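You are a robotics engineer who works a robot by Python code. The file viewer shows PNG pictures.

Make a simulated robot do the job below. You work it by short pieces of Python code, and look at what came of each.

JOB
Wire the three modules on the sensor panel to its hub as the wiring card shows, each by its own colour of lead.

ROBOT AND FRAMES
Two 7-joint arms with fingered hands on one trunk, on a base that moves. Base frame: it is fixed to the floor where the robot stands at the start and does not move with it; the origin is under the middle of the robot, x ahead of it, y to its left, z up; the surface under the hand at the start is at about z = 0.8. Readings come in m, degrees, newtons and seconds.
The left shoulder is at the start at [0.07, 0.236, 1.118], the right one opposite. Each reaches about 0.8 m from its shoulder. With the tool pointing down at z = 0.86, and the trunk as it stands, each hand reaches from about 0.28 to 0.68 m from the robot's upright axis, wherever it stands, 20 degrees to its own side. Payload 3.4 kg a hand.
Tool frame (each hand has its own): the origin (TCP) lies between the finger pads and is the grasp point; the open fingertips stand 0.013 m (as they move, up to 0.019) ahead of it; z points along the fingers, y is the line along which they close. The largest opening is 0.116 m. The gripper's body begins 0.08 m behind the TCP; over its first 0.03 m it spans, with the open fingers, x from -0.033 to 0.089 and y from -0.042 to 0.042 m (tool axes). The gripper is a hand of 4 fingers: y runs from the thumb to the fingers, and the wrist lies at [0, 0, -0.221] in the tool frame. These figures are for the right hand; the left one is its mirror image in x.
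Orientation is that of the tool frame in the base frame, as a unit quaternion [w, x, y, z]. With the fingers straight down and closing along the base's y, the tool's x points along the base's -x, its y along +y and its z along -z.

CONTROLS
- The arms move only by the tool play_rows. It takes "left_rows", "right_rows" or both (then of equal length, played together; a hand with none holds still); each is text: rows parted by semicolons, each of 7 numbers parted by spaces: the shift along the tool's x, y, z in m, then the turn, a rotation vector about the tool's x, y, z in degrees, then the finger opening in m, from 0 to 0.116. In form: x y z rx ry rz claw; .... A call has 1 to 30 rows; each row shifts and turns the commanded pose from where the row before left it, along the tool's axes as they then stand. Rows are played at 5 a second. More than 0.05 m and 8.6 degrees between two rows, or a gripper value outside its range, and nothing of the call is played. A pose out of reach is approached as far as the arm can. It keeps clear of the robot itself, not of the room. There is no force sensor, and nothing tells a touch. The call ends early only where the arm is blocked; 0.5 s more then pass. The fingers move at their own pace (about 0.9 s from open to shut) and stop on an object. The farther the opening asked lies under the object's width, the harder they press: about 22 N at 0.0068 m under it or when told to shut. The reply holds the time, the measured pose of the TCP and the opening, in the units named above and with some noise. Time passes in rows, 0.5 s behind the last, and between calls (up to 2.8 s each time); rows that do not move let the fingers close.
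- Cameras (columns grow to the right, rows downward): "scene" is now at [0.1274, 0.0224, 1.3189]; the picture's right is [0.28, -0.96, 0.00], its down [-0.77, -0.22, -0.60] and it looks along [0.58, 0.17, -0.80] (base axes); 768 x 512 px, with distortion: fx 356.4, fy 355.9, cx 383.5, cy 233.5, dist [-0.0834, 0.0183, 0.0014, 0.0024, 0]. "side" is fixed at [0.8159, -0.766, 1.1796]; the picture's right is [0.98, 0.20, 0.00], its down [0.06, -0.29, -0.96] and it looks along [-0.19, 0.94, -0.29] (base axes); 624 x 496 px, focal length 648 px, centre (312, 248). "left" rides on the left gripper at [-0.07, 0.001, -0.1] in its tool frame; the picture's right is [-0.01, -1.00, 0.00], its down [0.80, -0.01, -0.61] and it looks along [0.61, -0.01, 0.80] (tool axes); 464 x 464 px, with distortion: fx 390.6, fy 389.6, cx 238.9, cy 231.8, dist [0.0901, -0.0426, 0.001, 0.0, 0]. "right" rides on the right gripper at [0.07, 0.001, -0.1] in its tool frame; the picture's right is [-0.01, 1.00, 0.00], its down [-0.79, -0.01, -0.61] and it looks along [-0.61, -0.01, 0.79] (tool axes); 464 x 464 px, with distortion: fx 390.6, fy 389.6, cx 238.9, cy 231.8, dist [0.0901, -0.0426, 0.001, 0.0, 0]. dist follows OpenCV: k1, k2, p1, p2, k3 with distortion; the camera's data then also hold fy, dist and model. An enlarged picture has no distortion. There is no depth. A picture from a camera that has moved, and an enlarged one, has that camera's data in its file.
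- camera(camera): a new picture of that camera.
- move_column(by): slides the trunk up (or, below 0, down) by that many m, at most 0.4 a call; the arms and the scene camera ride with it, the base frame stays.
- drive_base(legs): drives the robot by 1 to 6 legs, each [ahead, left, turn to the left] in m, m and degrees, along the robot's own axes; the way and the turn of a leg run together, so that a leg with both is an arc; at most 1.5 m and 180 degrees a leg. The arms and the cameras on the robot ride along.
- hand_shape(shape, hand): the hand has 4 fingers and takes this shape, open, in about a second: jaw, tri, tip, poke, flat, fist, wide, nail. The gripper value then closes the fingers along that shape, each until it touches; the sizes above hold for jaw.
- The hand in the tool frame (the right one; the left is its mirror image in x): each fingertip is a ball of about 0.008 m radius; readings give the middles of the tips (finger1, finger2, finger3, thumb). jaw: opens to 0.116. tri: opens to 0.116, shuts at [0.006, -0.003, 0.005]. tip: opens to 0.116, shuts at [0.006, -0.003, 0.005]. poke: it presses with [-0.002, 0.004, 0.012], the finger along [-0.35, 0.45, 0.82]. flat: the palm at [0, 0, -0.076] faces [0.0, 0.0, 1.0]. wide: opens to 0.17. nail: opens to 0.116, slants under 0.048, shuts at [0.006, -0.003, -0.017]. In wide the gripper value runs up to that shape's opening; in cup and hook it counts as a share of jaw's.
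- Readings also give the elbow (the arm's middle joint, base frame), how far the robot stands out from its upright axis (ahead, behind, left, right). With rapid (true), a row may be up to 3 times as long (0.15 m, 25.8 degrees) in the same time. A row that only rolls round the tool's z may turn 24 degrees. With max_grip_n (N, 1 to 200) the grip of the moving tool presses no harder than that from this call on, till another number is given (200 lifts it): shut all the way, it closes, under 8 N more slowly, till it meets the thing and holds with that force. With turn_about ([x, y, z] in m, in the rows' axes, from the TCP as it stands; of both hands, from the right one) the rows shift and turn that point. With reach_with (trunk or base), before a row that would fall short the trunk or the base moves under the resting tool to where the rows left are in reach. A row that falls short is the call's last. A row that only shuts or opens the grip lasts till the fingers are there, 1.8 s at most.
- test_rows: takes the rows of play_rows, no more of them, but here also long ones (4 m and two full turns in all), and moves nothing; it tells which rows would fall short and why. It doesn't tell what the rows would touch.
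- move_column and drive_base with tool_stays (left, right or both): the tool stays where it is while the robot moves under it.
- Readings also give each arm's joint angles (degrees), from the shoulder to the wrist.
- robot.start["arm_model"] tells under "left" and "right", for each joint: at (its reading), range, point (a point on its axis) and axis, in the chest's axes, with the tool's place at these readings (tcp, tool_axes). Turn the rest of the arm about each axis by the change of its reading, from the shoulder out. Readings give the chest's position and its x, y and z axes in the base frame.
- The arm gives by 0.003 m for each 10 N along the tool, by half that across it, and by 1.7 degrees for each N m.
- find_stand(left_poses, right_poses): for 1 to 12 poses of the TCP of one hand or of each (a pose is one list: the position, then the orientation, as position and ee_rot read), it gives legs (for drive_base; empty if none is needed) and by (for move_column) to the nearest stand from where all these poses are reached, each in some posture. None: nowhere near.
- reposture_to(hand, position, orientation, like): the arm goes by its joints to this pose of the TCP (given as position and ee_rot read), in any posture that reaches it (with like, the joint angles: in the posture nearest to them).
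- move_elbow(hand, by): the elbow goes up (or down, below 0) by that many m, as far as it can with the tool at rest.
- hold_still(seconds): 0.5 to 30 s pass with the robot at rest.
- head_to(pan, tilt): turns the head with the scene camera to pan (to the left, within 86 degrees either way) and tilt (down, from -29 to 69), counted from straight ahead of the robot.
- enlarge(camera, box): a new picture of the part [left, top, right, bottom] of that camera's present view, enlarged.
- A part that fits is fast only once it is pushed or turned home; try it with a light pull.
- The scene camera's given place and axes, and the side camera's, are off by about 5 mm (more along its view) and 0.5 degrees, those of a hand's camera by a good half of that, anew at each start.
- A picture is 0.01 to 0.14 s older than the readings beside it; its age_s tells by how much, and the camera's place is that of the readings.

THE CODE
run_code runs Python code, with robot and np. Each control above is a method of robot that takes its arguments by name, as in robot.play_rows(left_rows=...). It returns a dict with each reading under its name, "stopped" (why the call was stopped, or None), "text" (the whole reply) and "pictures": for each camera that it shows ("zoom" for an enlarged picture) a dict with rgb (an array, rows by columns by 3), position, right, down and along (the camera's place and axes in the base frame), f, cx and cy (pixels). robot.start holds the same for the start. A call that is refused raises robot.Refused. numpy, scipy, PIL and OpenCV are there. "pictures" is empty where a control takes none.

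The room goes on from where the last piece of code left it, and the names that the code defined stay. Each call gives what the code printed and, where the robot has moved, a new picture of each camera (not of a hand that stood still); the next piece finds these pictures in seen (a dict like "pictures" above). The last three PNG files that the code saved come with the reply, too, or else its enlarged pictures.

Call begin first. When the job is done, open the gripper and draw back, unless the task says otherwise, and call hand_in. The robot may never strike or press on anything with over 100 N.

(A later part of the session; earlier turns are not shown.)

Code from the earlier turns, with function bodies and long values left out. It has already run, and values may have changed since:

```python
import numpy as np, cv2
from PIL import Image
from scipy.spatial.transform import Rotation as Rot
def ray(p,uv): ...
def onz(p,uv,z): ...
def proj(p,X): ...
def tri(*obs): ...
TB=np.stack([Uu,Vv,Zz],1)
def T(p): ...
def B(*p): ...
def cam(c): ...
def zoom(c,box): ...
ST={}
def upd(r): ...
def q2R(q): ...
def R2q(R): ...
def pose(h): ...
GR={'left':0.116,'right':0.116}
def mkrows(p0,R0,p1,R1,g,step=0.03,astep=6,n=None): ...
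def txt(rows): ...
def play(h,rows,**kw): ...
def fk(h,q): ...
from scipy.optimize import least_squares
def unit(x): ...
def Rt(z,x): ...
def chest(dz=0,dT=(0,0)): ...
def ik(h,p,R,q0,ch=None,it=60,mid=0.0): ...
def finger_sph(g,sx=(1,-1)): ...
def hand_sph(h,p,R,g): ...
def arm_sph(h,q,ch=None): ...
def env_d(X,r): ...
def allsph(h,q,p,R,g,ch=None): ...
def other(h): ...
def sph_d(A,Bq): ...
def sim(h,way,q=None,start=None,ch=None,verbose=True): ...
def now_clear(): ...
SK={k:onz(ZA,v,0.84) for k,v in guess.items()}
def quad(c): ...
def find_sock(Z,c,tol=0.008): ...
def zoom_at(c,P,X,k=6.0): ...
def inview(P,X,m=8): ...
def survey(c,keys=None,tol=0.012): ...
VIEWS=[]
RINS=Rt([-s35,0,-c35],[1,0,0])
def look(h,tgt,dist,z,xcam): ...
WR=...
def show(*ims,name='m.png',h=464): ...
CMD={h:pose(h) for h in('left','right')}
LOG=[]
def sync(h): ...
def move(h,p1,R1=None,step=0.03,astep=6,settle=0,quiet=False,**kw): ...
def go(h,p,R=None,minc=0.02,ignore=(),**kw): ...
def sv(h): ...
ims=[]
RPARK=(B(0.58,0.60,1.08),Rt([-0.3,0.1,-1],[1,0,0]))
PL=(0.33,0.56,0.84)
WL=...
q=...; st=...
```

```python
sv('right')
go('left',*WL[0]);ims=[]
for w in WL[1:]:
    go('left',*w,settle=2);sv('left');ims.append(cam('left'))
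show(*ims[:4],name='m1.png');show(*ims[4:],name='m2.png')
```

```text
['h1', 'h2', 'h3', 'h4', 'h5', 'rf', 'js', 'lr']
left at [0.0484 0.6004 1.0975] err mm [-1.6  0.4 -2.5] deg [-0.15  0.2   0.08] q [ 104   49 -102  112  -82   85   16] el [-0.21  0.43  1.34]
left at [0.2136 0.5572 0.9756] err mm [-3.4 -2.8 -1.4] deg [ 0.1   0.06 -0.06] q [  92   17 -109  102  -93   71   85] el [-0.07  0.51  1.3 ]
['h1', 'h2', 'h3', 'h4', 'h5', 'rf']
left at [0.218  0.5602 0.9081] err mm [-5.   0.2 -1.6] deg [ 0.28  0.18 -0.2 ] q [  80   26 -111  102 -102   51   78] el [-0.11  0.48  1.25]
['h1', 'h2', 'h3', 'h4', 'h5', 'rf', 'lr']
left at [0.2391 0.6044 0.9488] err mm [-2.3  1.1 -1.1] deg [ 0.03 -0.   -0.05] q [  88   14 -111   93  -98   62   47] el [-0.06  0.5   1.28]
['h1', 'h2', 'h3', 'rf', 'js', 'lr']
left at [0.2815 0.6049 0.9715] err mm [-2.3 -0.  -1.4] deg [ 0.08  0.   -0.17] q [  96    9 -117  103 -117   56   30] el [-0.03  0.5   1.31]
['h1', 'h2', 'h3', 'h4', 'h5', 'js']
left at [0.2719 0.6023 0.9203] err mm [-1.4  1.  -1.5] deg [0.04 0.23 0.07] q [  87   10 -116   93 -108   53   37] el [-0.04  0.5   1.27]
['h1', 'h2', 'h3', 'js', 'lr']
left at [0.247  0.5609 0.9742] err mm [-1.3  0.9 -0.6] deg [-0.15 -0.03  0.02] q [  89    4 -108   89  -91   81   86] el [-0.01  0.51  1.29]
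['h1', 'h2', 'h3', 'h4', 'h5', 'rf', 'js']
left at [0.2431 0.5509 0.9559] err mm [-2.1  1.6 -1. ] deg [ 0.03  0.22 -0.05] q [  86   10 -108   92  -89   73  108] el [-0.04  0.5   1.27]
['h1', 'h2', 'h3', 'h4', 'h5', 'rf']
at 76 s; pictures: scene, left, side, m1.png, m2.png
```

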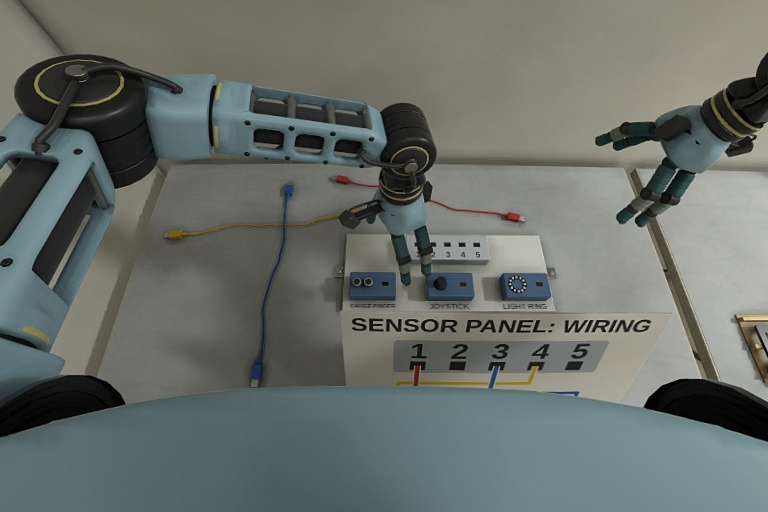

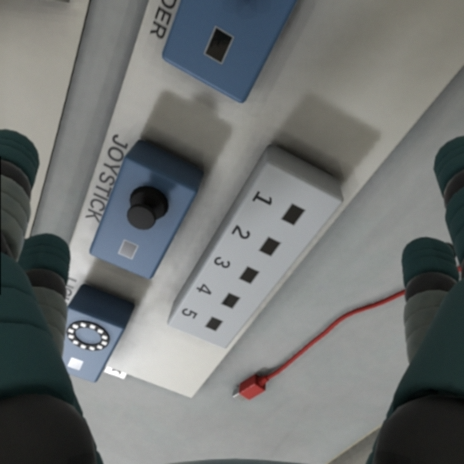

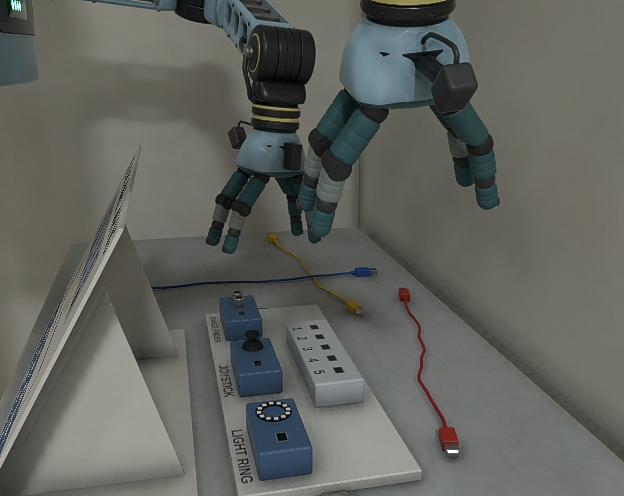

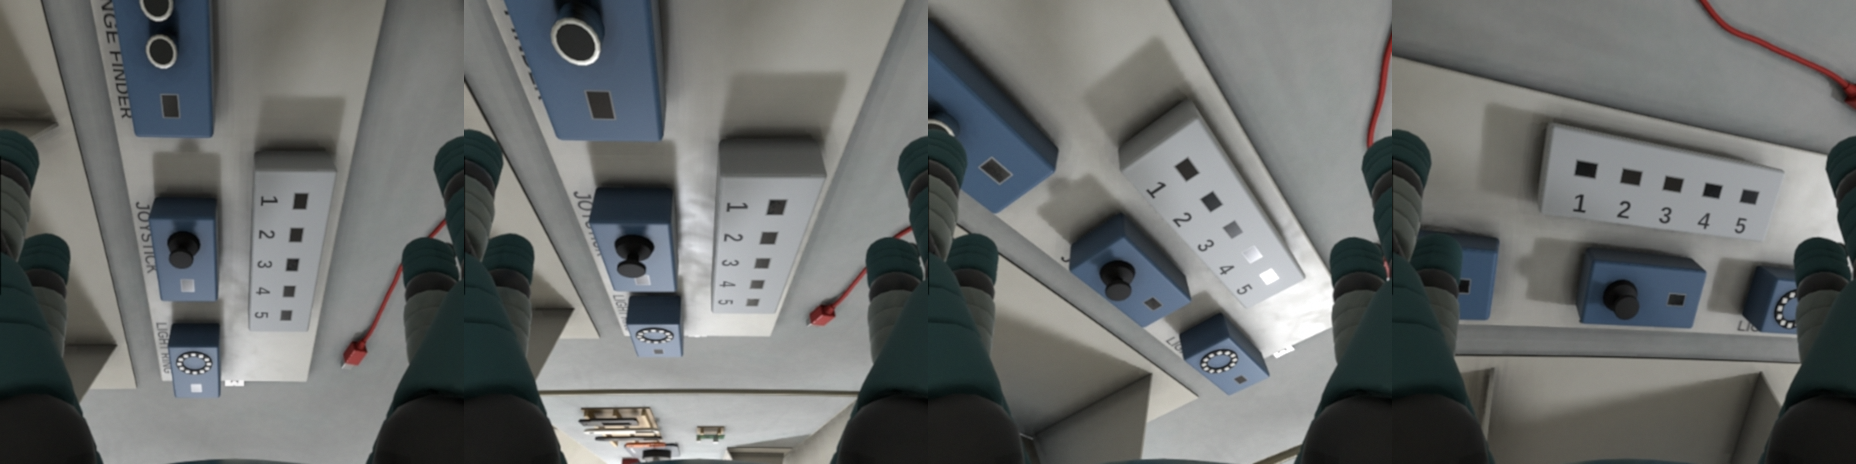

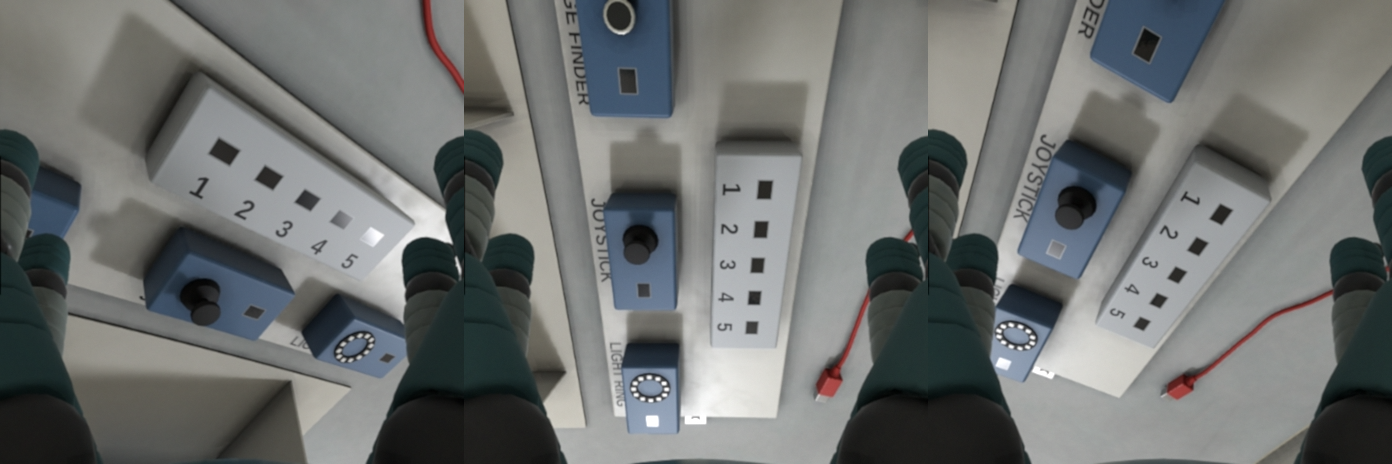

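```python
import pickle
pickle.dump(VIEWS,open('views.pkl','wb'))
keys=list(SK);cams=['right','left','scene','side']
# nominal mount from readings
MNT={}
for h in('left','right'):
    vs=[v for v in VIEWS if v['cam']==h]
    ts=np.array([v['tool'][1].T@(v['pos']-v['tool'][0]) for v in vs]);Rs=Rot.from_matrix(np.array([v['tool'][1].T@v['R'] for v in vs]))
    print(h,ts.mean(0),ts.std(0),np.degrees((Rs*Rs.mean().inv()).as_rotvec()).std(0));MNT[h]=(ts.mean(0),Rs.mean().as_matrix())
def unpack(x):
    S={k:B(x[2*i],x[2*i+1],x[16] if k[0]=='h' else x[17]) for i,k in enumerate(keys)}
    off={c:x[18+6*i:24+6*i] for i,c in enumerate(cams)}
    return S,off,x[42:].reshape(-1,6)
def resid(x):
    S,off,nz=unpack(x);r=[]
    for v,n in zip(VIEWS,nz):
        o=off[v['cam']];R=v['R']@Rot.from_rotvec(o[3:]).as_matrix();p=v['pos']+v['R']@o[:3]
        if v['tool'] is not None:
            dR=Rot.from_rotvec(n[3:]).as_matrix();t=v['tool'][0];p=t+n[:3]+dR@(p-t);R=dR@R
        for k,ob in v['obs'].items():
            c=R.T@(S[k]-p);r+=list((c[:2]/c[2]-ob)*c[2]/0.0001)
        r+=list(n[:3]/0.0008)+list(n[3:]/np.radians(0.15))
    for c in cams:
        s=0.6 if c in('left','right') else 1.2
        r+=list(off[c][:3]/(0.004*s))+list(off[c][3:]/np.radians(0.5*s))
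    return np.array(r)
x0=np.r_[np.array([T(SK[k])[:2] for k in keys]).ravel(),0.84,0.84,np.zeros(24+6*len(VIEWS))]
sol=least_squares(resid,x0,x_scale=1e-3,loss='soft_l1',f_scale=2)
S,OFF,nz=unpack(sol.x);print('rms',np.sqrt(np.mean(sol.fun**2)),np.abs(sol.fun).max())
sd=np.sqrt(np.diag(np.linalg.inv(sol.jac.T@sol.jac)))
for k in keys:print(k,T(S[k]))
for i,c in enumerate(cams):print(c,OFF[c][:3]*1000,np.degrees(OFF[c][3:]),'sd',sd[18+6*i:21+6*i]*1000,np.degrees(sd[21+6*i:24+6*i]))
print(nz[3:,:3].std(0),np.degrees(nz[3:,3:].std(0)),sd[16:18])
for v,n in zip(VIEWS,nz):
    if 'cmd' in v: print(v['cam'],T(v['tool'][0]+n[:3]-v['cmd'][0])*1000,T(np.degrees((Rot.from_rotvec(n[3:])*Rot.from_matrix(v['tool'][1]@v['cmd'][1].T)).as_rotvec())))
```

```text
left [-0.0698  0.0006 -0.0986] [0.0006 0.0004 0.0003] [0.1353 0.0517 0.0517]
right [ 0.0696  0.0006 -0.1002] [0.0008 0.0006 0.0008] [0.0844 0.0952 0.0667]
rms 0.3341024320695348 1.6451869742095357
h1 [0.29   0.6021 0.8429]
h2 [0.32   0.6021 0.8429]
h3 [0.3499 0.602  0.8429]
h4 [0.3799 0.6019 0.8429]
h5 [0.4098 0.6018 0.8429]
rf [0.2239 0.5175 0.843 ]
js [0.3736 0.517  0.843 ]
lr [0.5234 0.5165 0.843 ]
right [ 2.6238 -3.329   0.9186] [ 0.0144 -0.3254  0.1424] sd [0.5579 0.5548 0.7567] [0.0546 0.0935 0.1018]
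left [ 0.1926 -0.3512 -2.5731] [ 0.2622  0.0883 -0.1579] sd [0.5847 0.6058 0.7718] [0.0731 0.1033 0.1116]
scene [ 0.2036  0.596  -1.9933] [ 0.1677  0.0322 -0.2401] sd [1.9581 1.9224 1.6354] [0.1494 0.1586 0.1026]
side [-0.8605 -1.6689  0.0278] [0.1374 0.3551 0.036 ] sd [1.449  0.9203 1.6985] [0.0451 0.1072 0.0955]
[0.0004 0.0004 0.0005] [0.0346 0.0436 0.0489] [0.0007 0.0007]
right [-1.0063 -1.4865 -2.8862] [-0.177  -0.0398 -0.296 ]
right [ 0.043  -1.6512 -1.918 ] [-0.4042  0.1477 -0.2213]
right [-2.3428 -2.5429 -1.9534] [-0.052  -0.124  -0.2104]
right [-1.9559 -0.8908 -2.2312] [ 0.0898 -0.2776 -0.0847]
right [ 0.046  -1.7485 -0.5917] [-0.2286 -0.2133 -0.2216]
right [-0.8888 -2.3346 -0.8893] [ 0.0279  0.0247 -0.2311]
right [-1.2217  0.1132 -0.4201] [ 0.3723 -0.103   0.2274]
right [-1.6872 -1.3055 -0.6426] [ 0.2434 -0.1333 -0.1433]
right [-3.2463 -1.044  -3.2958] [0.2455 0.0197 0.0588]
left [-3.5063 -3.0915 -2.0417] [ 0.0176  0.1278 -0.039 ]
left [-5.3904 -0.096  -1.6594] [ 0.3017  0.1929 -0.1887]
left [-2.2043  1.4555 -1.3834] [ 0.0925  0.0235 -0.0651]
left [-1.7533 -0.2493 -1.2917] [ 0.0633 -0.0369 -0.1093]
left [-1.6276  1.1426 -0.9659] [-0.0291  0.207   0.0688]
left [-0.885   1.2269 -0.3372] [-0.1295 -0.0568  0.0301]
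left [-1.8263  1.1758 -0.8431] [ 0.0155  0.2319 -0.1207]
at 76 s; pictures: none, as the robot has not moved
```

```python
for v,n in zip(VIEWS,nz):
    if 'cmd' in v:
        t,Rm=MNT[v['cam']];Rc=v['R']@Rm.T;pc=v['pos']-Rc@t
        print(v['cam'],'nz',(T(n[:3])*1000).round(1),np.degrees(T(n[3:])).round(2),'cam-cmd',(T(pc-v['cmd'][0])*1000).round(1),T(np.degrees(Rot.from_matrix(Rc@v['cmd'][1].T).as_rotvec())).round(2),'vis-cmd',(T(pc+n[:3]-v['cmd'][0])*1000).round(1),'read-cmd',(T(v['tool'][0]-v['cmd'][0])*1000).round(1))
```

```text
right nz [-0.3 -0.4 -0.4] [ 0.02 -0.01 -0.01] cam-cmd [-0.3 -1.2 -1.8] [-0.26  0.02 -0.24] vis-cmd [-0.6 -1.6 -2.2] read-cmd [-0.7 -1.1 -2.5]
right nz [ 0.   0.2 -0.8] [ 0.    0.05 -0.  ] cam-cmd [ 0.3 -2.8  0.1] [-0.31 -0.04 -0.27] vis-cmd [ 0.3 -2.5 -0.7] read-cmd [ 0.  -1.9 -1.1]
right nz [-0.  -0.4  0.5] [-0.05  0.07 -0.07] cam-cmd [-2.3 -1.7 -3.5] [-0.14 -0.13 -0.13] vis-cmd [-2.3 -2.2 -3. ] read-cmd [-2.3 -2.1 -2.5]
right nz [ 0.1 -0.1 -1. ] [ 0.02 -0.02 -0.09] cam-cmd [-2.2 -0.6  0.2] [-0.03 -0.27 -0.01] vis-cmd [-2.1 -0.8 -0.8] read-cmd [-2.1 -0.7 -1.3]
right nz [0.1 0.6 0.3] [ 0.01 -0.01 -0.01] cam-cmd [-0.5 -3.3 -1.2] [-0.26 -0.11 -0.17] vis-cmd [-0.4 -2.6 -0.9] read-cmd [-0.1 -2.4 -0.9]
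right nz [-0.8 -0.3  0.5] [0.03 0.02 0.05] cam-cmd [ 0.6 -0.9 -1.9] [-0.03 -0.11 -0.24] vis-cmd [-0.2 -1.2 -1.4] read-cmd [-0.1 -2.1 -1.4]
right nz [0.5 0.1 0.4] [ 0.04 -0.02  0.08] cam-cmd [-2.6 -1.4 -1. ] [ 0.17 -0.02  0.04] vis-cmd [-2.1 -1.2 -0.6] read-cmd [-1.7 -0.  -0.8]
right nz [-0.4 -0.   0.5] [0.01 0.02 0.04] cam-cmd [-1.8 -1.1 -2.5] [ 0.2  -0.32 -0.15] vis-cmd [-2.2 -1.1 -2. ] read-cmd [-1.3 -1.3 -1.2]
right nz [-0.2  0.7  0. ] [0.07 0.   0.03] cam-cmd [-2.  -1.9 -3.7] [ 0.17  0.08 -0.05] vis-cmd [-2.3 -1.2 -3.7] read-cmd [-3.  -1.7 -3.3]
left nz [-0.1 -0.3 -0.6] [-0.08  0.07  0.02] cam-cmd [-3.6 -2.2 -1.2] [ 0.29  0.05 -0.13] vis-cmd [-3.7 -2.6 -1.9] read-cmd [-3.4 -2.8 -1.4]
left nz [-0.4 -0.3 -0.1] [0.02 0.01 0.01] cam-cmd [-4.1  0.3 -1.2] [ 0.22  0.08 -0.23] vis-cmd [-4.5  0.  -1.3] read-cmd [-5.   0.2 -1.6]
left nz [ 0.1  0.4 -0.3] [ 0.07  0.02 -0.01] cam-cmd [-1.7  0.5 -1.4] [-0.15  0.11 -0.03] vis-cmd [-1.6  0.9 -1.7] read-cmd [-2.3  1.1 -1.1]
left nz [ 0.5 -0.2  0.1] [-0.02 -0.04  0.06] cam-cmd [-2.2  0.5 -0.8] [ 0.06  0.08 -0.08] vis-cmd [-1.6  0.3 -0.7] read-cmd [-2.3 -0.  -1.4]
left nz [-0.2  0.2  0.6] [-0.06 -0.02  0.  ] cam-cmd [-1.   0.8 -1. ] [0.14 0.1  0.06] vis-cmd [-1.2  0.9 -0.4] read-cmd [-1.4  1.  -1.5]
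left nz [0.5 0.4 0.3] [ 0.02 -0.03  0.01] cam-cmd [-2.   0.2 -0.8] [-0.11  0.06 -0.05] vis-cmd [-1.5  0.5 -0.5] read-cmd [-1.3  0.9 -0.6]
left nz [ 0.3 -0.4  0.2] [-0.02  0.01 -0.07] cam-cmd [-2.5  0.7 -1.5] [-0.    0.21  0.02] vis-cmd [-2.2  0.3 -1.3] read-cmd [-2.1  1.6 -1. ]
at 76 s; pictures: none, as the robot has not moved
```

```python
SK=dict(S)
def tool_est(h,P=None):
    P=P or cam_raw(h);t,Rm=MNT[h];Rc=np.stack([P['right'],P['down'],P['along']],1)@Rm.T;pc=P['position']-Rc@t
    p,R=pose(h);return (p+pc)/2,Rot.from_matrix(np.array([R,Rc])).mean().as_matrix()
def mount(h):
    t,Rm=MNT[h];o=OFF[h];return t+Rm@o[:3],Rm@Rot.from_rotvec(o[3:]).as_matrix()
def fix(P,c):
    P=dict(P);P['cam']=c
    if c in MNT:
        p,R=tool_est(c,P);t,Rm=mount(c);P['tool']=(p,R);p=p+R@t;R=R@Rm
    else:
        R=np.stack([P['right'],P['down'],P['along']],1);o=OFF[c];p=P['position']+R@o[:3];R=R@Rot.from_rotvec(o[3:]).as_matrix()
    P['position']=p;P['right'],P['down'],P['along']=R.T;return P
def cam_raw(c): return robot.camera(camera=c)['pictures'][c]
def cam(c): return fix(cam_raw(c),c)
def zoom(c,box): return fix(robot.enlarge(camera=c,box=[int(round(b)) for b in box])['pictures']['zoom'],c)
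def zat(c,X,size=0.06,P=None):
    P=P or cam(c);H,W=P['rgb'].shape[:2];k=np.clip(H/(P['f']*size/np.linalg.norm(X-P['position'])),1,6 if c in MNT else 8)
    return zoom_at(c,P,X,k)
go('left',B(0.05,0.55,1.02),Rt([0,0,-1],[1,-0.6,0]))
go('left',B(-0.01,0.345,0.90),Rt([0,0,-1],[0,-1,0]),settle=2)
Za=zat('left',B(-0.012,0.352,0.807),0.07)
```

```text
left at [0.0471 0.5519 1.0189] err mm [-2.9  1.9 -1.1] deg [ 0.18  0.18 -0.08] q [  98   52 -110  122  -94   76   38] el [-0.22  0.42  1.32]
Traceback (most recent call last):
  File "code20", line 22, in <module>
    go('left',B(-0.01,0.345,0.90),Rt([0,0,-1],[0,-1,0]),settle=2)
    ~~^^^^^^^^^^^^^^^^^^^^^^^^^^^^^^^^^^^^^^^^^^^^^^^^^^^^^^^^^^^
  File "code15", line 19, in go
    if bad or e>0.012: raise RuntimeError(f'unsafe {bad} err {e:.4f} q {q.round(0)}')
                       ^^^^^^^^^^^^^^^^^^^^^^^^^^^^^^^^^^^^^^^^^^^^^^^^^^^^^^^^^^^^^^
RuntimeError: unsafe {} err 0.0182 q [  90.   67. -147.  144. -138.   61.   -1.]
at 78 s; pictures: scene, left, side
```

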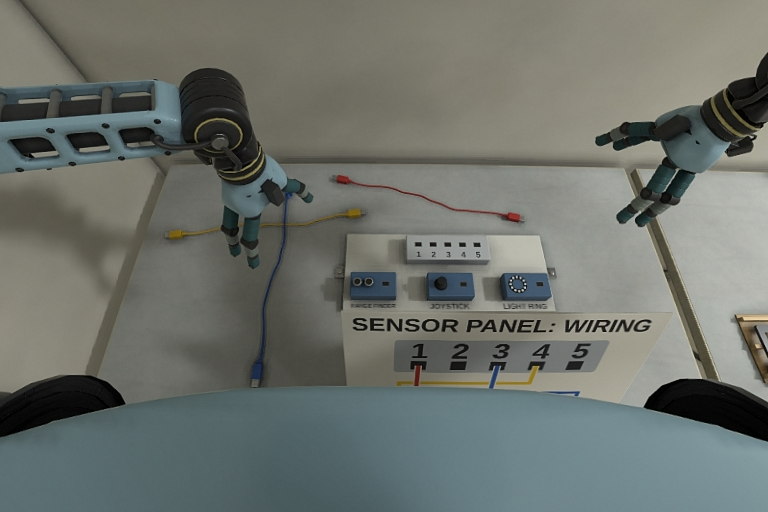

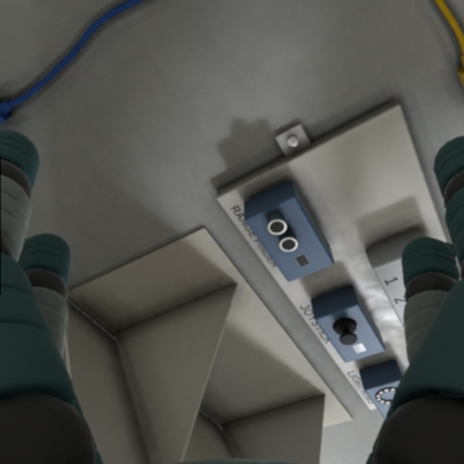

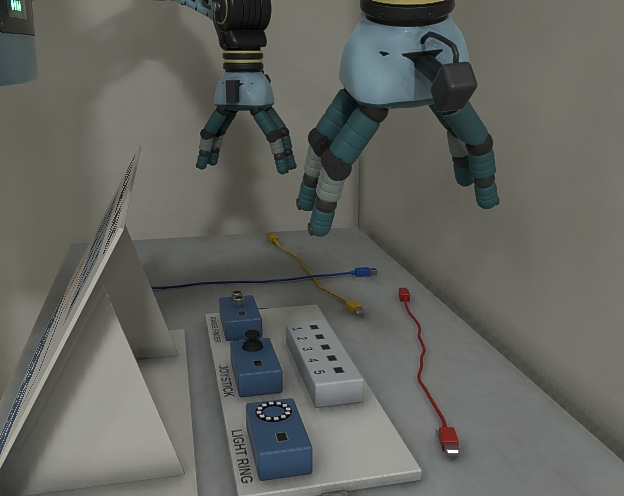

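```python
def drive(ahead=0,left=0,turn=0,**kw):
    r=upd(robot.drive_base(legs=[[ahead,left,turn]],**kw));sync('left');sync('right');print('base',r['stopped'],T(ST['chest position']),ST['robot x, y, heading'])
def column(by,**kw):
    r=upd(robot.move_column(by=by,**kw));sync('left');sync('right');print('col',r['stopped'],T(ST['chest position']))
drive(-0.09)
now_clear()
go('left',B(-0.01,0.345,0.89),Rt([0,0,-1],[0,-1,0]),settle=2)
now_clear()
Za=zat('left',B(-0.012,0.352,0.807),0.07)
```

```text
base None [0.2204 0.0733 1.301 ] [0.1551, -0.1697, 24.5]
left {'back': 0.323, 'lwall': 0.103, 'card': 0.089, 'table': 0.205, 'panel': 0.166}
right {'back': 0.275, 'lwall': 0.775, 'card': 0.027, 'table': 0.251, 'panel': 0.221}
between 0.352
left at [-0.0113  0.3462  0.8913] err mm [-1.3  1.2  1.3] deg [0.14 0.09 0.09] q [  82   68 -126  135 -126   64  -13] el [-0.26  0.26  1.26]
left {'back': 0.417, 'lwall': 0.057, 'card': 0.094, 'table': 0.078, 'panel': 0.144}
right {'back': 0.278, 'lwall': 0.775, 'card': 0.025, 'table': 0.252, 'panel': 0.222}
between 0.352
at 83 s; pictures: scene, right, left, side, 291_zoom.png
```

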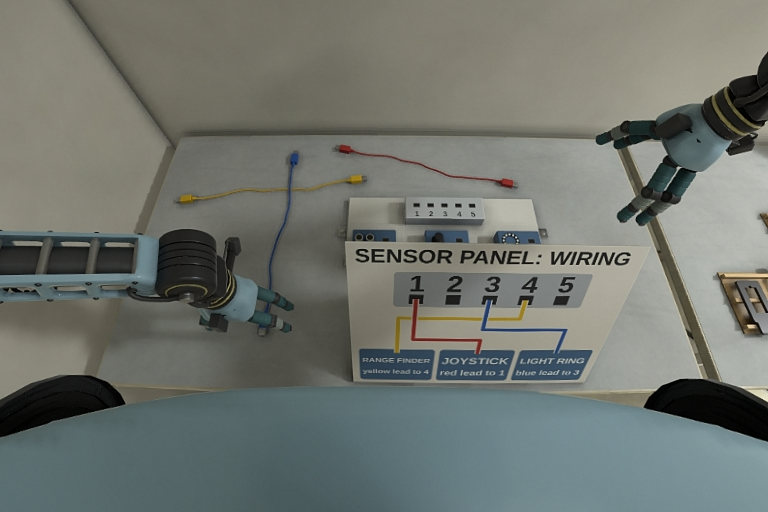

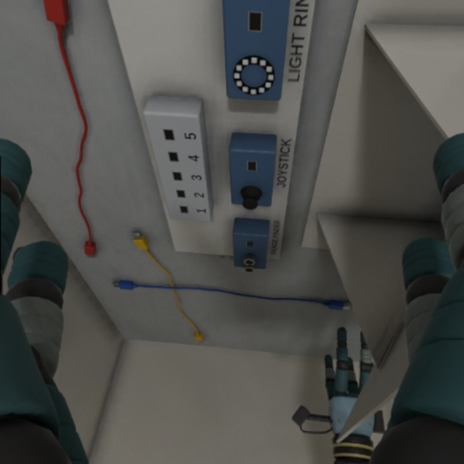

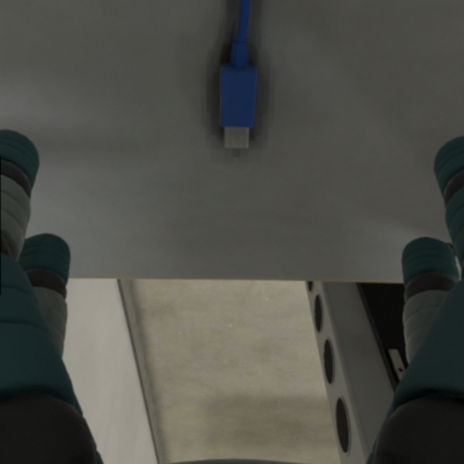

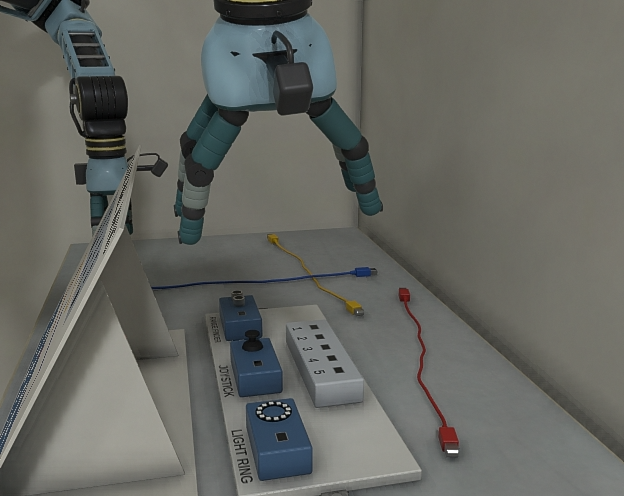

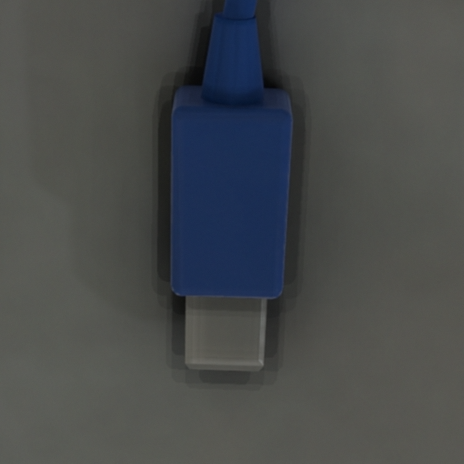

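```python
def shift_clear(d):
    out={}
    for h in('left','right'):
        X,r=allsph(h,ST[h+'_joint angles'],*pose(h),GR[h])
        for s in np.linspace(0.1,1,10):
            for k,v in env_d(X+s*d,r).items(): out[h+k]=min(out.get(h+k,9),v)
    return {k:round(float(v),3) for k,v in out.items() if v<0.04}
def drive(ahead=0,left=0,turn=0,**kw):
    bad=shift_clear(np.array(ST['chest axes']).T@[ahead,left,0])
    if bad and not kw.get('tool_stays'): raise RuntimeError(str(bad))
    r=upd(robot.drive_base(legs=[[ahead,left,turn]],**kw));sync('left');sync('right');print('base',r['stopped'],T(ST['chest position']),ST['robot x, y, heading'])
go('right',B(0.56,0.58,1.12),RPARK[1],minc=0.015)
PV=[Za];c0=B(-0.010,0.35,0.807)
for w in [(B(-0.01,0.335,0.85),Rt([0,0,-1],[0,-1,0])),look('left',T(c0),0.17,[0.25,0,-1],[-1,0.6,0]),look('left',T(c0),0.18,[0.1,0,-1],[-1,-0.3,0])]:
    go('left',*w,settle=2,minc=0.015);PV.append(zat('left',c0,0.06))
PV.append(zat('scene',c0,0.06))
show(*PV[1:])
```

```text
right at [0.5618 0.5783 1.1182] err mm [ 1.8 -1.7 -1.8] deg [ 0.08 -0.04  0.04] q [ 92  70 -86  90 -76  84  19] el [0.7  0.26 1.3 ]
left at [-0.01    0.3333  0.8494] err mm [-0.  -1.7 -0.6] deg [ 0.02  0.11 -0.03] q [  75   64 -127  130 -133   59   -9] el [-0.25  0.27  1.24]
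Traceback (most recent call last):
  File "code22", line 16, in <module>
    go('left',*w,settle=2,minc=0.015);PV.append(zat('left',c0,0.06))
    ~~^^^^^^^^^^^^^^^^^^^^^^^^^^^^^^^
  File "code15", line 19, in go
    if bad or e>0.012: raise RuntimeError(f'unsafe {bad} err {e:.4f} q {q.round(0)}')
                       ^^^^^^^^^^^^^^^^^^^^^^^^^^^^^^^^^^^^^^^^^^^^^^^^^^^^^^^^^^^^^^
RuntimeError: unsafe {'table': 0.008} err 0.0000 q [  70.   75. -120.  117. -111.   40.   16.]
at 85 s; pictures: scene, right, left, side, 296_zoom.png
```

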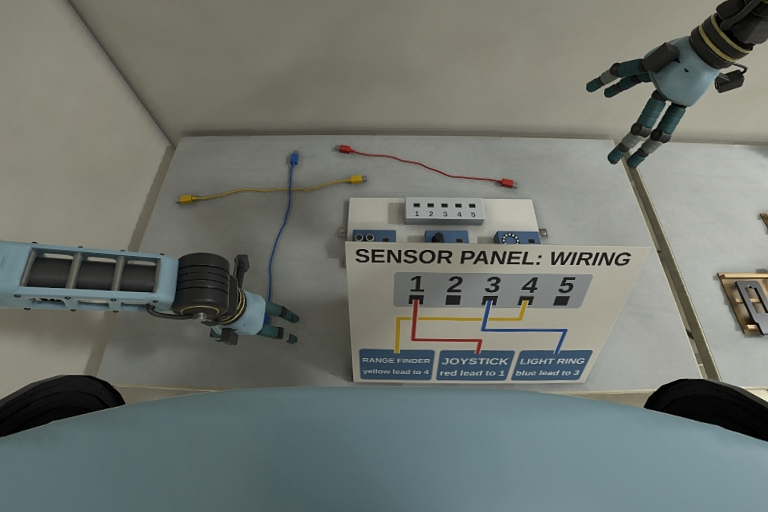

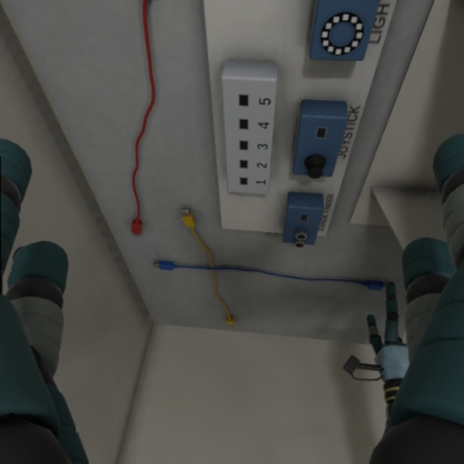

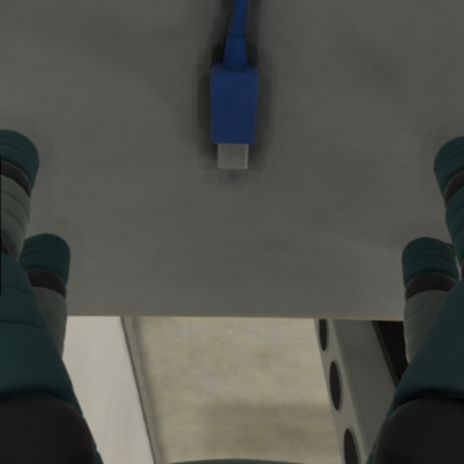

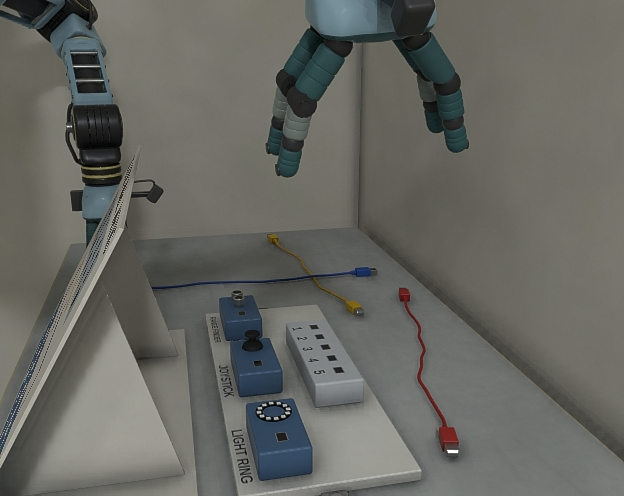

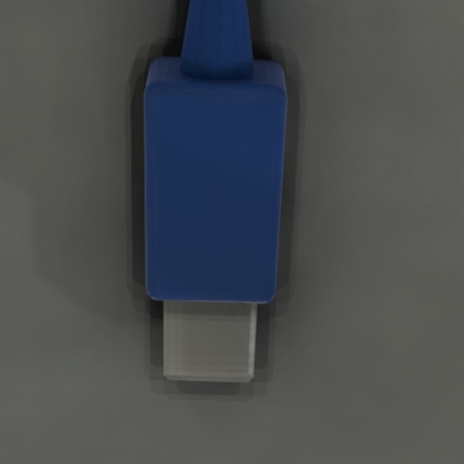

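```python
for w in [(B(-0.04,0.39,0.86),Rt([0.1,0,-1],[1,-0.6,0])),(B(-0.05,0.35,0.85),Rt([0.1,0,-1],[1,0.1,0]))]:
    go('left',*w,settle=2,minc=0.015);PV.append(zat('left',c0,0.06))
from scipy.spatial import ConvexHull
DIM=dict(L=0.025,W=0.015,H=0.012,r=0.0012,tl=0.009,tw=0.0116,th=0.0086)
_d=np.array([[np.cos(a)*np.cos(b),np.sin(a)*np.cos(b),np.sin(b)] for a in np.linspace(0,np.pi/2,4) for b in np.linspace(0,np.pi/2,4)])
def rbox(c,hs,r): return np.vstack([c+(np.array(hs)-r+r*_d)*s for s in [np.array([i,j,k]) for i in(1,-1) for j in(1,-1) for k in(1,-1)]])
def body_pts(D): return rbox(np.array([-D['L']/2,0,0]),[D['L']/2,D['W']/2,D['H']/2],D['r'])
def tip_pts(D): return rbox(np.array([D['tl']/2-0.001,0,0]),[D['tl']/2+0.001,D['tw']/2,D['th']/2],0.0008)
def cone_pts(D): return np.array([[x,r*np.cos(a),r*np.sin(a)] for x,r in[(-D['L'],0.0042),(-D['L']-0.010,0.0028)] for a in np.linspace(0,2*np.pi,16)])
def pin(Z,X):
    X=X-Z['position'];z=X@Z['along'];return np.stack([X@Z['right']/z*Z['f']+Z['cx'],X@Z['down']/z*Z['f']+Z['cy']],-1)
def hull(Z,X):
    uv=pin(Z,X);H=ConvexHull(uv);return uv[H.vertices],H.equations
def hsd(eq,pts): return (pts@eq[:,:2].T+eq[:,2]).max(1)
def cscore(rgb,col):
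    x=cv2.GaussianBlur(rgb.astype(np.float32),(0,0),1.0);r,g,b=x[...,0],x[...,1],x[...,2];s=r+g+b+15
    return {'blue':(b-g)/s,'red':(r-g)/s,'yellow':(np.minimum(r,g*1.25)-b)/s}[col]
THR={'blue':0.11,'red':0.17,'yellow':0.20}
def cpoints(Z,col,excl=True):
    sc=cscore(Z['rgb'],col);m=(sc>THR[col]).astype(np.uint8)
    cs=[c[:,0] for c in cv2.findContours(m,cv2.RETR_LIST,cv2.CHAIN_APPROX_NONE)[0] if len(c)>40]
    if not cs:return np.zeros((0,2))
    p=np.vstack(cs);H,W=m.shape;p=p[(p[:,0]>2)&(p[:,1]>2)&(p[:,0]<W-3)&(p[:,1]<H-3)]
    if excl:
        x=cv2.GaussianBlur(Z['rgb'].astype(np.float32),(0,0),1.5);teal=((x[...,1]-x[...,0])/(x.sum(2)+15)>0.07)&(sc<THR[col]*0.5)
        teal=cv2.morphologyEx(teal.astype(np.uint8),cv2.MORPH_OPEN,np.ones((7,7)));teal=cv2.dilate(teal,np.ones((15,15)));p=p[teal[p[:,1],p[:,0]]==0]
    return p[::2].astype(float)
def fitplug(Zs,col,O,R,D=None,free=(),prior=(0.01,20),gates=(0.004,0.002,0.001,0.0005),verbose=True):
    D=dict(D or DIM);CP=[cpoints(Z,col) for Z in Zs];x=np.r_[np.zeros(6),[D[k] for k in free]];D0=dict(D)
    def st(x):
        for i,k in enumerate(free):D[k]=x[6+i]
        return O+x[:3],R@Rot.from_rotvec(x[3:6]).as_matrix()
    for gate in gates:
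        o,Rr=st(x);sel=[]
        for Z,p in zip(Zs,CP):
            ppm=Z['f']/((o-Z['position'])@Z['along'])
            if len(p)==0:sel.append((p,ppm));continue
            d=hsd(hull(Z,body_pts(D)@Rr.T+o)[1],p)/ppm;dc=hsd(hull(Z,cone_pts(D)@Rr.T+o)[1],p)/ppm
            dt=hsd(hull(Z,tip_pts(D)@Rr.T+o)[1],p)/ppm
            front=(Z['position']-o)@Rr[:,0]>0
            sel.append((p[(np.abs(d)<gate)&(dc>0.0006)&((dt>0.0005)|(not front))],ppm))
        def f(x):
            o,Rr=st(x);bp=body_pts(D)@Rr.T+o
            r=[(hsd(hull(Z,bp)[1],p)+0.5)/ppm/0.0001 for Z,(p,ppm) in zip(Zs,sel) if len(p)]
            return np.r_[np.concatenate(r),3*x[:3]/prior[0],3*x[3:6]/np.radians(prior[1])]
        s=least_squares(f,x,x_scale=np.r_[[1e-3]*3,[0.05]*3,[1e-3]*len(free)],loss='soft_l1',f_scale=1.0,max_nfev=30);x=s.x
    o,Rr=st(x)
    if verbose:print('fit n',[len(p) for p,_ in sel],'rms mm %.3f'%(np.sqrt(np.mean(s.fun[:-6]**2))*0.1),{k:round(D[k],5) for k in free})
    return o,Rr,D
def overlay(Z,O,R,D=None,socks=()):
    D=D or DIM;im=Z['rgb'].copy();im=np.clip(im.astype(float)*1.5,0,255).astype(np.uint8)
    if O is not None:
        for P,c in[(body_pts(D),(0,255,0)),(tip_pts(D),(255,0,255))]:
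            cv2.polylines(im,[np.round(hull(Z,P@R.T+O)[0]*16).astype(np.int32)],True,c,1,cv2.LINE_AA,4)
    for k in socks: cv2.polylines(im,[np.round(pin(Z,quad(SK[k]))*16).astype(np.int32)],True,(0,255,255),1,cv2.LINE_AA,4)
    return im
def Rplug(a,t=(0,0,1)):
    a=unit(a);t=np.array(t,float);t=unit(t-a*(a@t));return TB@np.stack([a,np.cross(t,a),t],1)
O0=onz(Za,(227,296),0.815);O0[2]=0.809
Op,Rp,Dn=fitplug(PV,'blue',O0,Rplug([0,-1,0]),free=('L','W','H','r'))
print(T(Op),TB.T@Rp)
show(*[overlay(Z,Op,Rp,Dn) for Z in PV])
```

```text
left at [-0.041   0.3895  0.8595] err mm [-1.  -0.5 -0.5] deg [ 0.35 -0.06  0.05] q [  71   72 -114  122 -118   54   27] el [-0.27  0.24  1.25]
left at [-0.0506  0.3492  0.849 ] err mm [-0.6 -0.8 -1. ] deg [ 0.51  0.29 -0.02] q [  63   77 -112  126 -126   52   66] el [-0.28  0.21  1.25]
fit n [206, 247, 112, 238] rms mm 0.189 {'L': np.float64(0.02471), 'W': np.float64(0.01577), 'H': np.float64(0.01158), 'r': np.float64(0.00038)}
[-0.0128  0.344   0.8072] [[-0.0175  0.9995  0.0266]
 [-0.9998 -0.0174 -0.0033]
 [-0.0028 -0.0267  0.9996]]
at 90 s; pictures: scene, left, side, m.png
```

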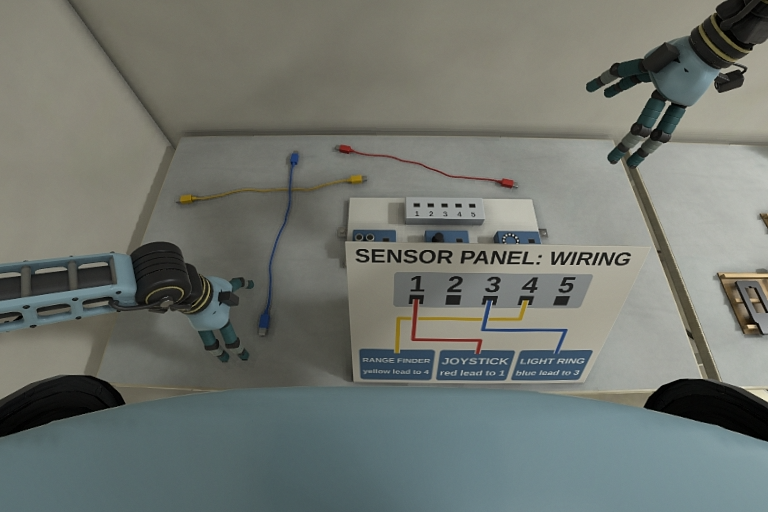

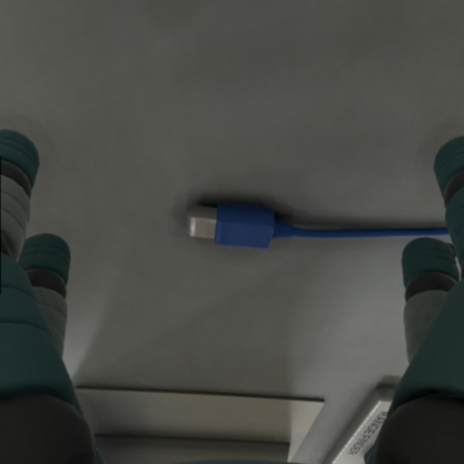

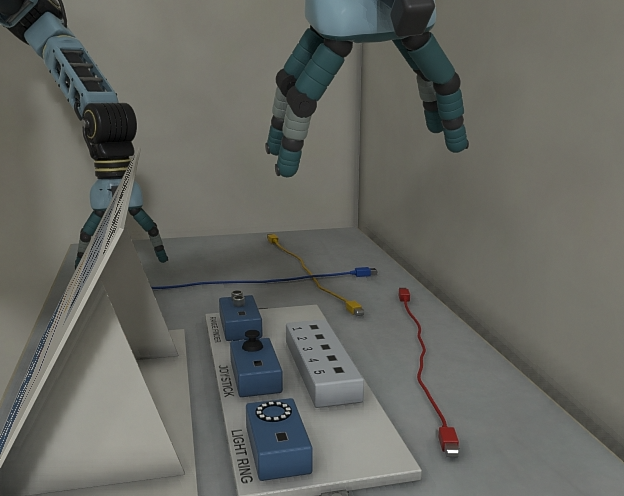

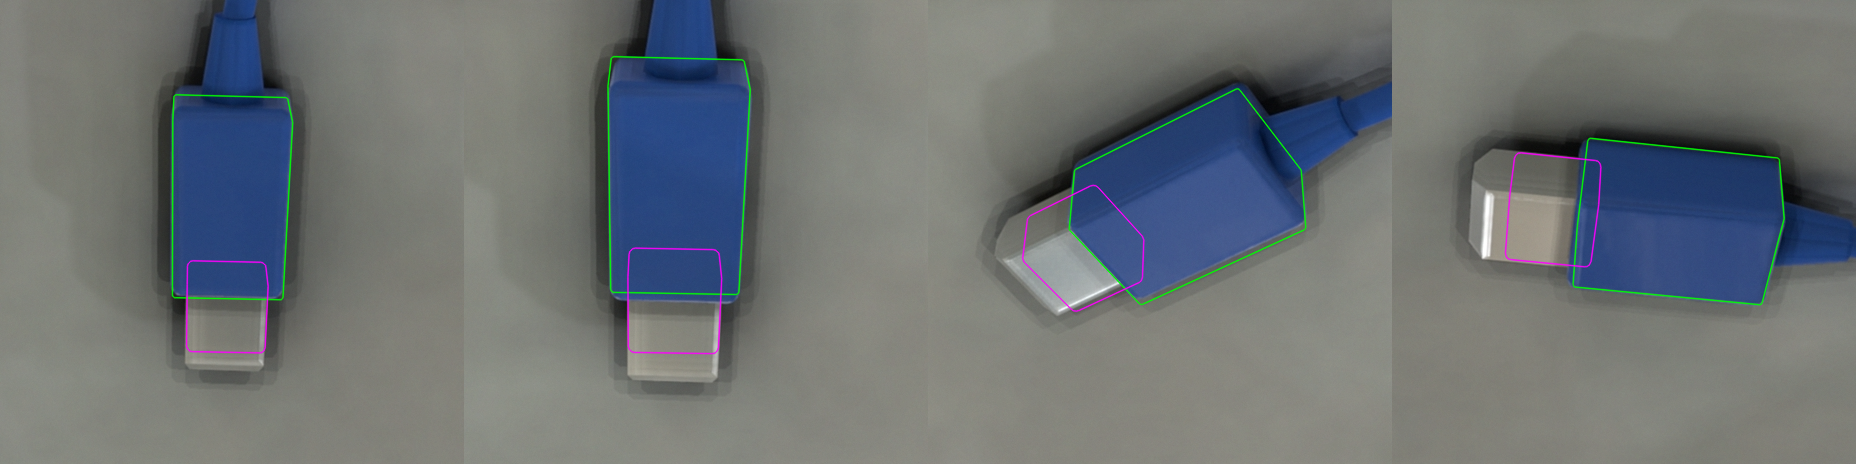

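```python
def fitplug(Zs,col,O,R,D=None,free=(),prior=(0.01,20),gates=(0.004,0.002,0.001,0.0005),vs=None,verbose=True):
    D=dict(D or DIM);CP=[cpoints(Z,col) for Z in Zs];nf=len(free);nv=len(Zs)
    vs=np.array(vs if vs is not None else [0.0005 if nv>1 else 1e-6]*nv,float)
    x=np.r_[np.zeros(6),[D[k] for k in free],np.zeros(2*nv)]
    def st(x):
        for i,k in enumerate(free):D[k]=float(x[6+i])
        sh=x[6+nf:].reshape(-1,2)*vs[:,None]
        return O+x[:3],R@Rot.from_rotvec(x[3:6]).as_matrix(),[dict(Z,position=Z['position']+Z['right']*s[0]+Z['down']*s[1]) for Z,s in zip(Zs,sh)]
    for gate in gates:
        o,Rr,Zc=st(x);sel=[]
        for Z,p in zip(Zc,CP):
            ppm=Z['f']/((o-Z['position'])@Z['along'])
            if len(p)==0:sel.append((p,ppm));continue
            d=hsd(hull(Z,body_pts(D)@Rr.T+o)[1],p)/ppm;dc=hsd(hull(Z,cone_pts(D)@Rr.T+o)[1],p)/ppm
            dt=hsd(hull(Z,tip_pts(D)@Rr.T+o)[1],p)/ppm
            front=(Z['position']-o)@Rr[:,0]>0
            sel.append((p[(np.abs(d)<gate)&(dc>0.0008)&((dt>0.0005)|(not front))],ppm))
        def f(x):
            o,Rr,Zc=st(x);bp=body_pts(D)@Rr.T+o
            r=[(hsd(hull(Z,bp)[1],p)+0.5)/ppm/0.0001 for Z,(p,ppm) in zip(Zc,sel) if len(p)]
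            return np.r_[np.concatenate(r),2*x[:3]/prior[0],2*x[3:6]/np.radians(prior[1]),2*x[6+nf:]]
        npt=sum(len(p) for p,_ in sel)
        def loss(z):
            t=1+z;rho=np.stack([2*(t**.5-1),t**-.5,-.5*t**-1.5]);rho[0,npt:]=z[npt:];rho[1,npt:]=1;rho[2,npt:]=0;return rho
        s=least_squares(f,x,x_scale=np.r_[[1e-3]*3,[0.05]*3,[1e-3]*nf,[1.]*(2*nv)],loss=loss,max_nfev=25);x=s.x
    o,Rr,Zc=st(x)
    if verbose:print('fit n',[len(p) for p,_ in sel],'rms mm %.3f'%(np.sqrt(np.mean(s.fun[:npt]**2))*0.1),{k:round(D[k],5) for k in free},'shifts mm',(x[6+nf:].reshape(-1,2)*vs[:,None]*1000).round(1).tolist())
    return o,Rr,D,Zc
DIM.update(tl=0.013)
Op,Rp,Dn,Zc=fitplug(PV,'blue',Op,Rp,free=('L','W','H','r'),gates=(0.002,0.001,0.0005,0.0004))
print(T(Op),TB.T@Rp)
show(*[overlay(Z,Op,Rp,Dn) for Z in Zc])
```

```text
fit n [271, 315, 270, 238] rms mm 0.079 {'L': 0.02597, 'W': 0.0159, 'H': 0.01316, 'r': 0.00164} shifts mm [[0.1, 0.6], [0.0, -0.6], [-0.0, 0.4], [0.1, -0.5]]
[-0.0126  0.3432  0.8063] [[-0.0187  0.9998  0.0088]
 [-0.9998 -0.0188  0.0033]
 [ 0.0035 -0.0087  1.    ]]
at 90 s; pictures: m.png
```

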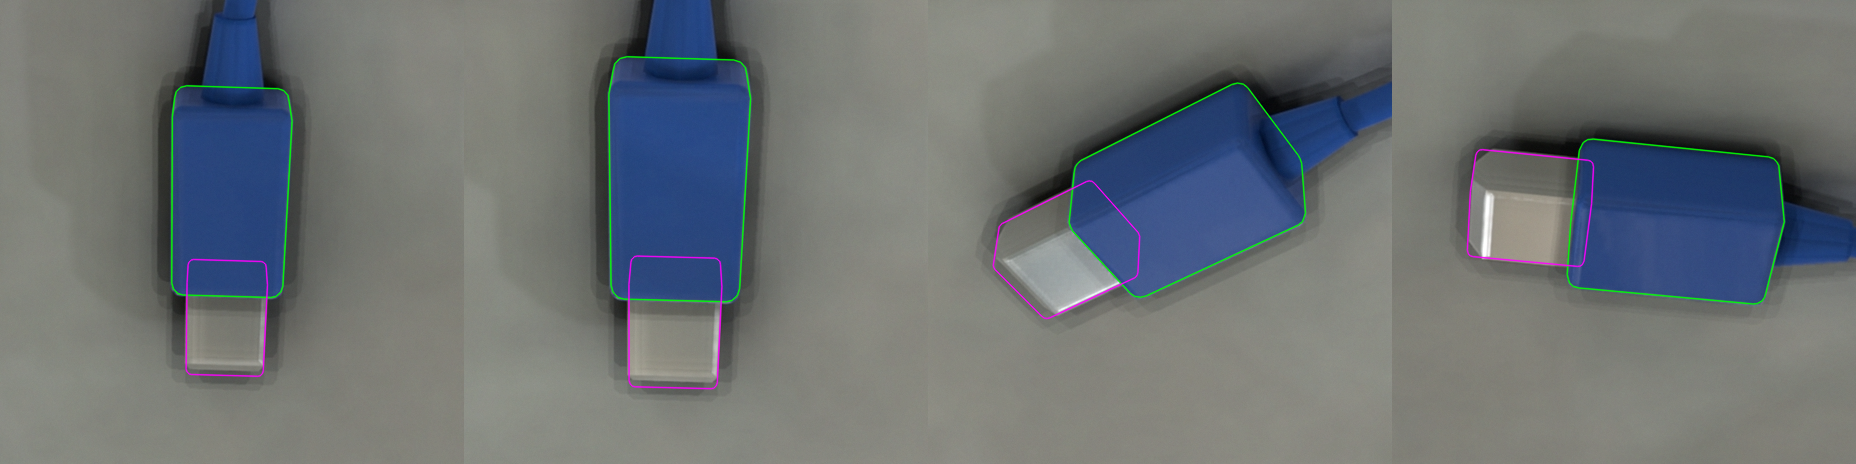

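```python
DIM.update(L=0.026,W=0.016,H=0.013,r=0.0015,tl=0.013,tw=0.012,th=0.009)
def tip_pts(D):
    return np.array([[x,sy*(D['tw']/2-c),sz*(D['th']/2-c)] for x,c in[(-0.001,0),(D['tl']-0.002,0),(D['tl'],0.0015)] for sy in(1,-1) for sz in(1,-1)])
def grip(h,g,extra=1,**kw):
    GR[h]=g;r=play(h,[[0]*6+[g]]*(1+extra),**kw);print(h,'width',ST[h+'_gripper_width'],np.array(ST[h+'_fingertips']).round(4).tolist());return r
def correct(h,p,R=None,**kw):
    # shift the command so that the measured pose becomes p,R
    pm,Rm=tool_est(h);pc,Rc=CMD[h]
    r=move(h,pc+(p-pm),Rc if R is None else R@Rm.T@Rc,quiet=True,settle=1,**kw);pm,Rm=tool_est(h)
    print(h,'now',T(pm),'off mm',(T(pm-p)*1000).round(1),'deg',None if R is None else T(np.degrees(Rot.from_matrix(Rm@R.T).as_rotvec())).round(2))
    return r
def pickpose(O,R,pa=-0.007,z=0.8145,side=-1):
    a=unit(R[:,0]*[1,1,0]);Rg=Rt([0,0,-1],T(-side*a));p=O+a*pa;p=p-Rg@np.array([0.019*side,0,0]);p[2]=z;return p,Rg
pg,Rg=pickpose(Op,Rp)
r=upd(robot.hand_shape(shape='tip',hand='left'))
go('left',pg+[0,0,0.04],Rg,minc=0.015);grip('left',0.032)
correct('left',pg+[0,0,0.02],Rg)
correct('left',pg+[0,0,0.004],Rg,step=0.008)
Z=zat('left',Op,0.07);show(overlay(Z,Op,Rp))
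```

```text
left at [-0.0113  0.3308  0.8518] err mm [ 1.6 -0.4 -2.7] deg [ 0.31 -0.19 -0.01] q [  74   66 -126  131 -134   60  -11] el [-0.26  0.26  1.25]
left width 0.0306 [[-0.0195, 0.0242, 0.0051], [0.02, 0.0242, 0.0047], [0.02, -0.0246, 0.0047], [-0.0195, -0.0237, 0.0052]]
left now [-0.0132  0.3303  0.8344] off mm [-0.4 -0.9 -0.1] deg [-0.22 -0.01  0.16]
left now [-0.0123  0.3301  0.8186] off mm [ 0.5 -1.1  0.1] deg [ 0.18  0.03 -0.35]
at 99 s; pictures: scene, left, side, m.png
```

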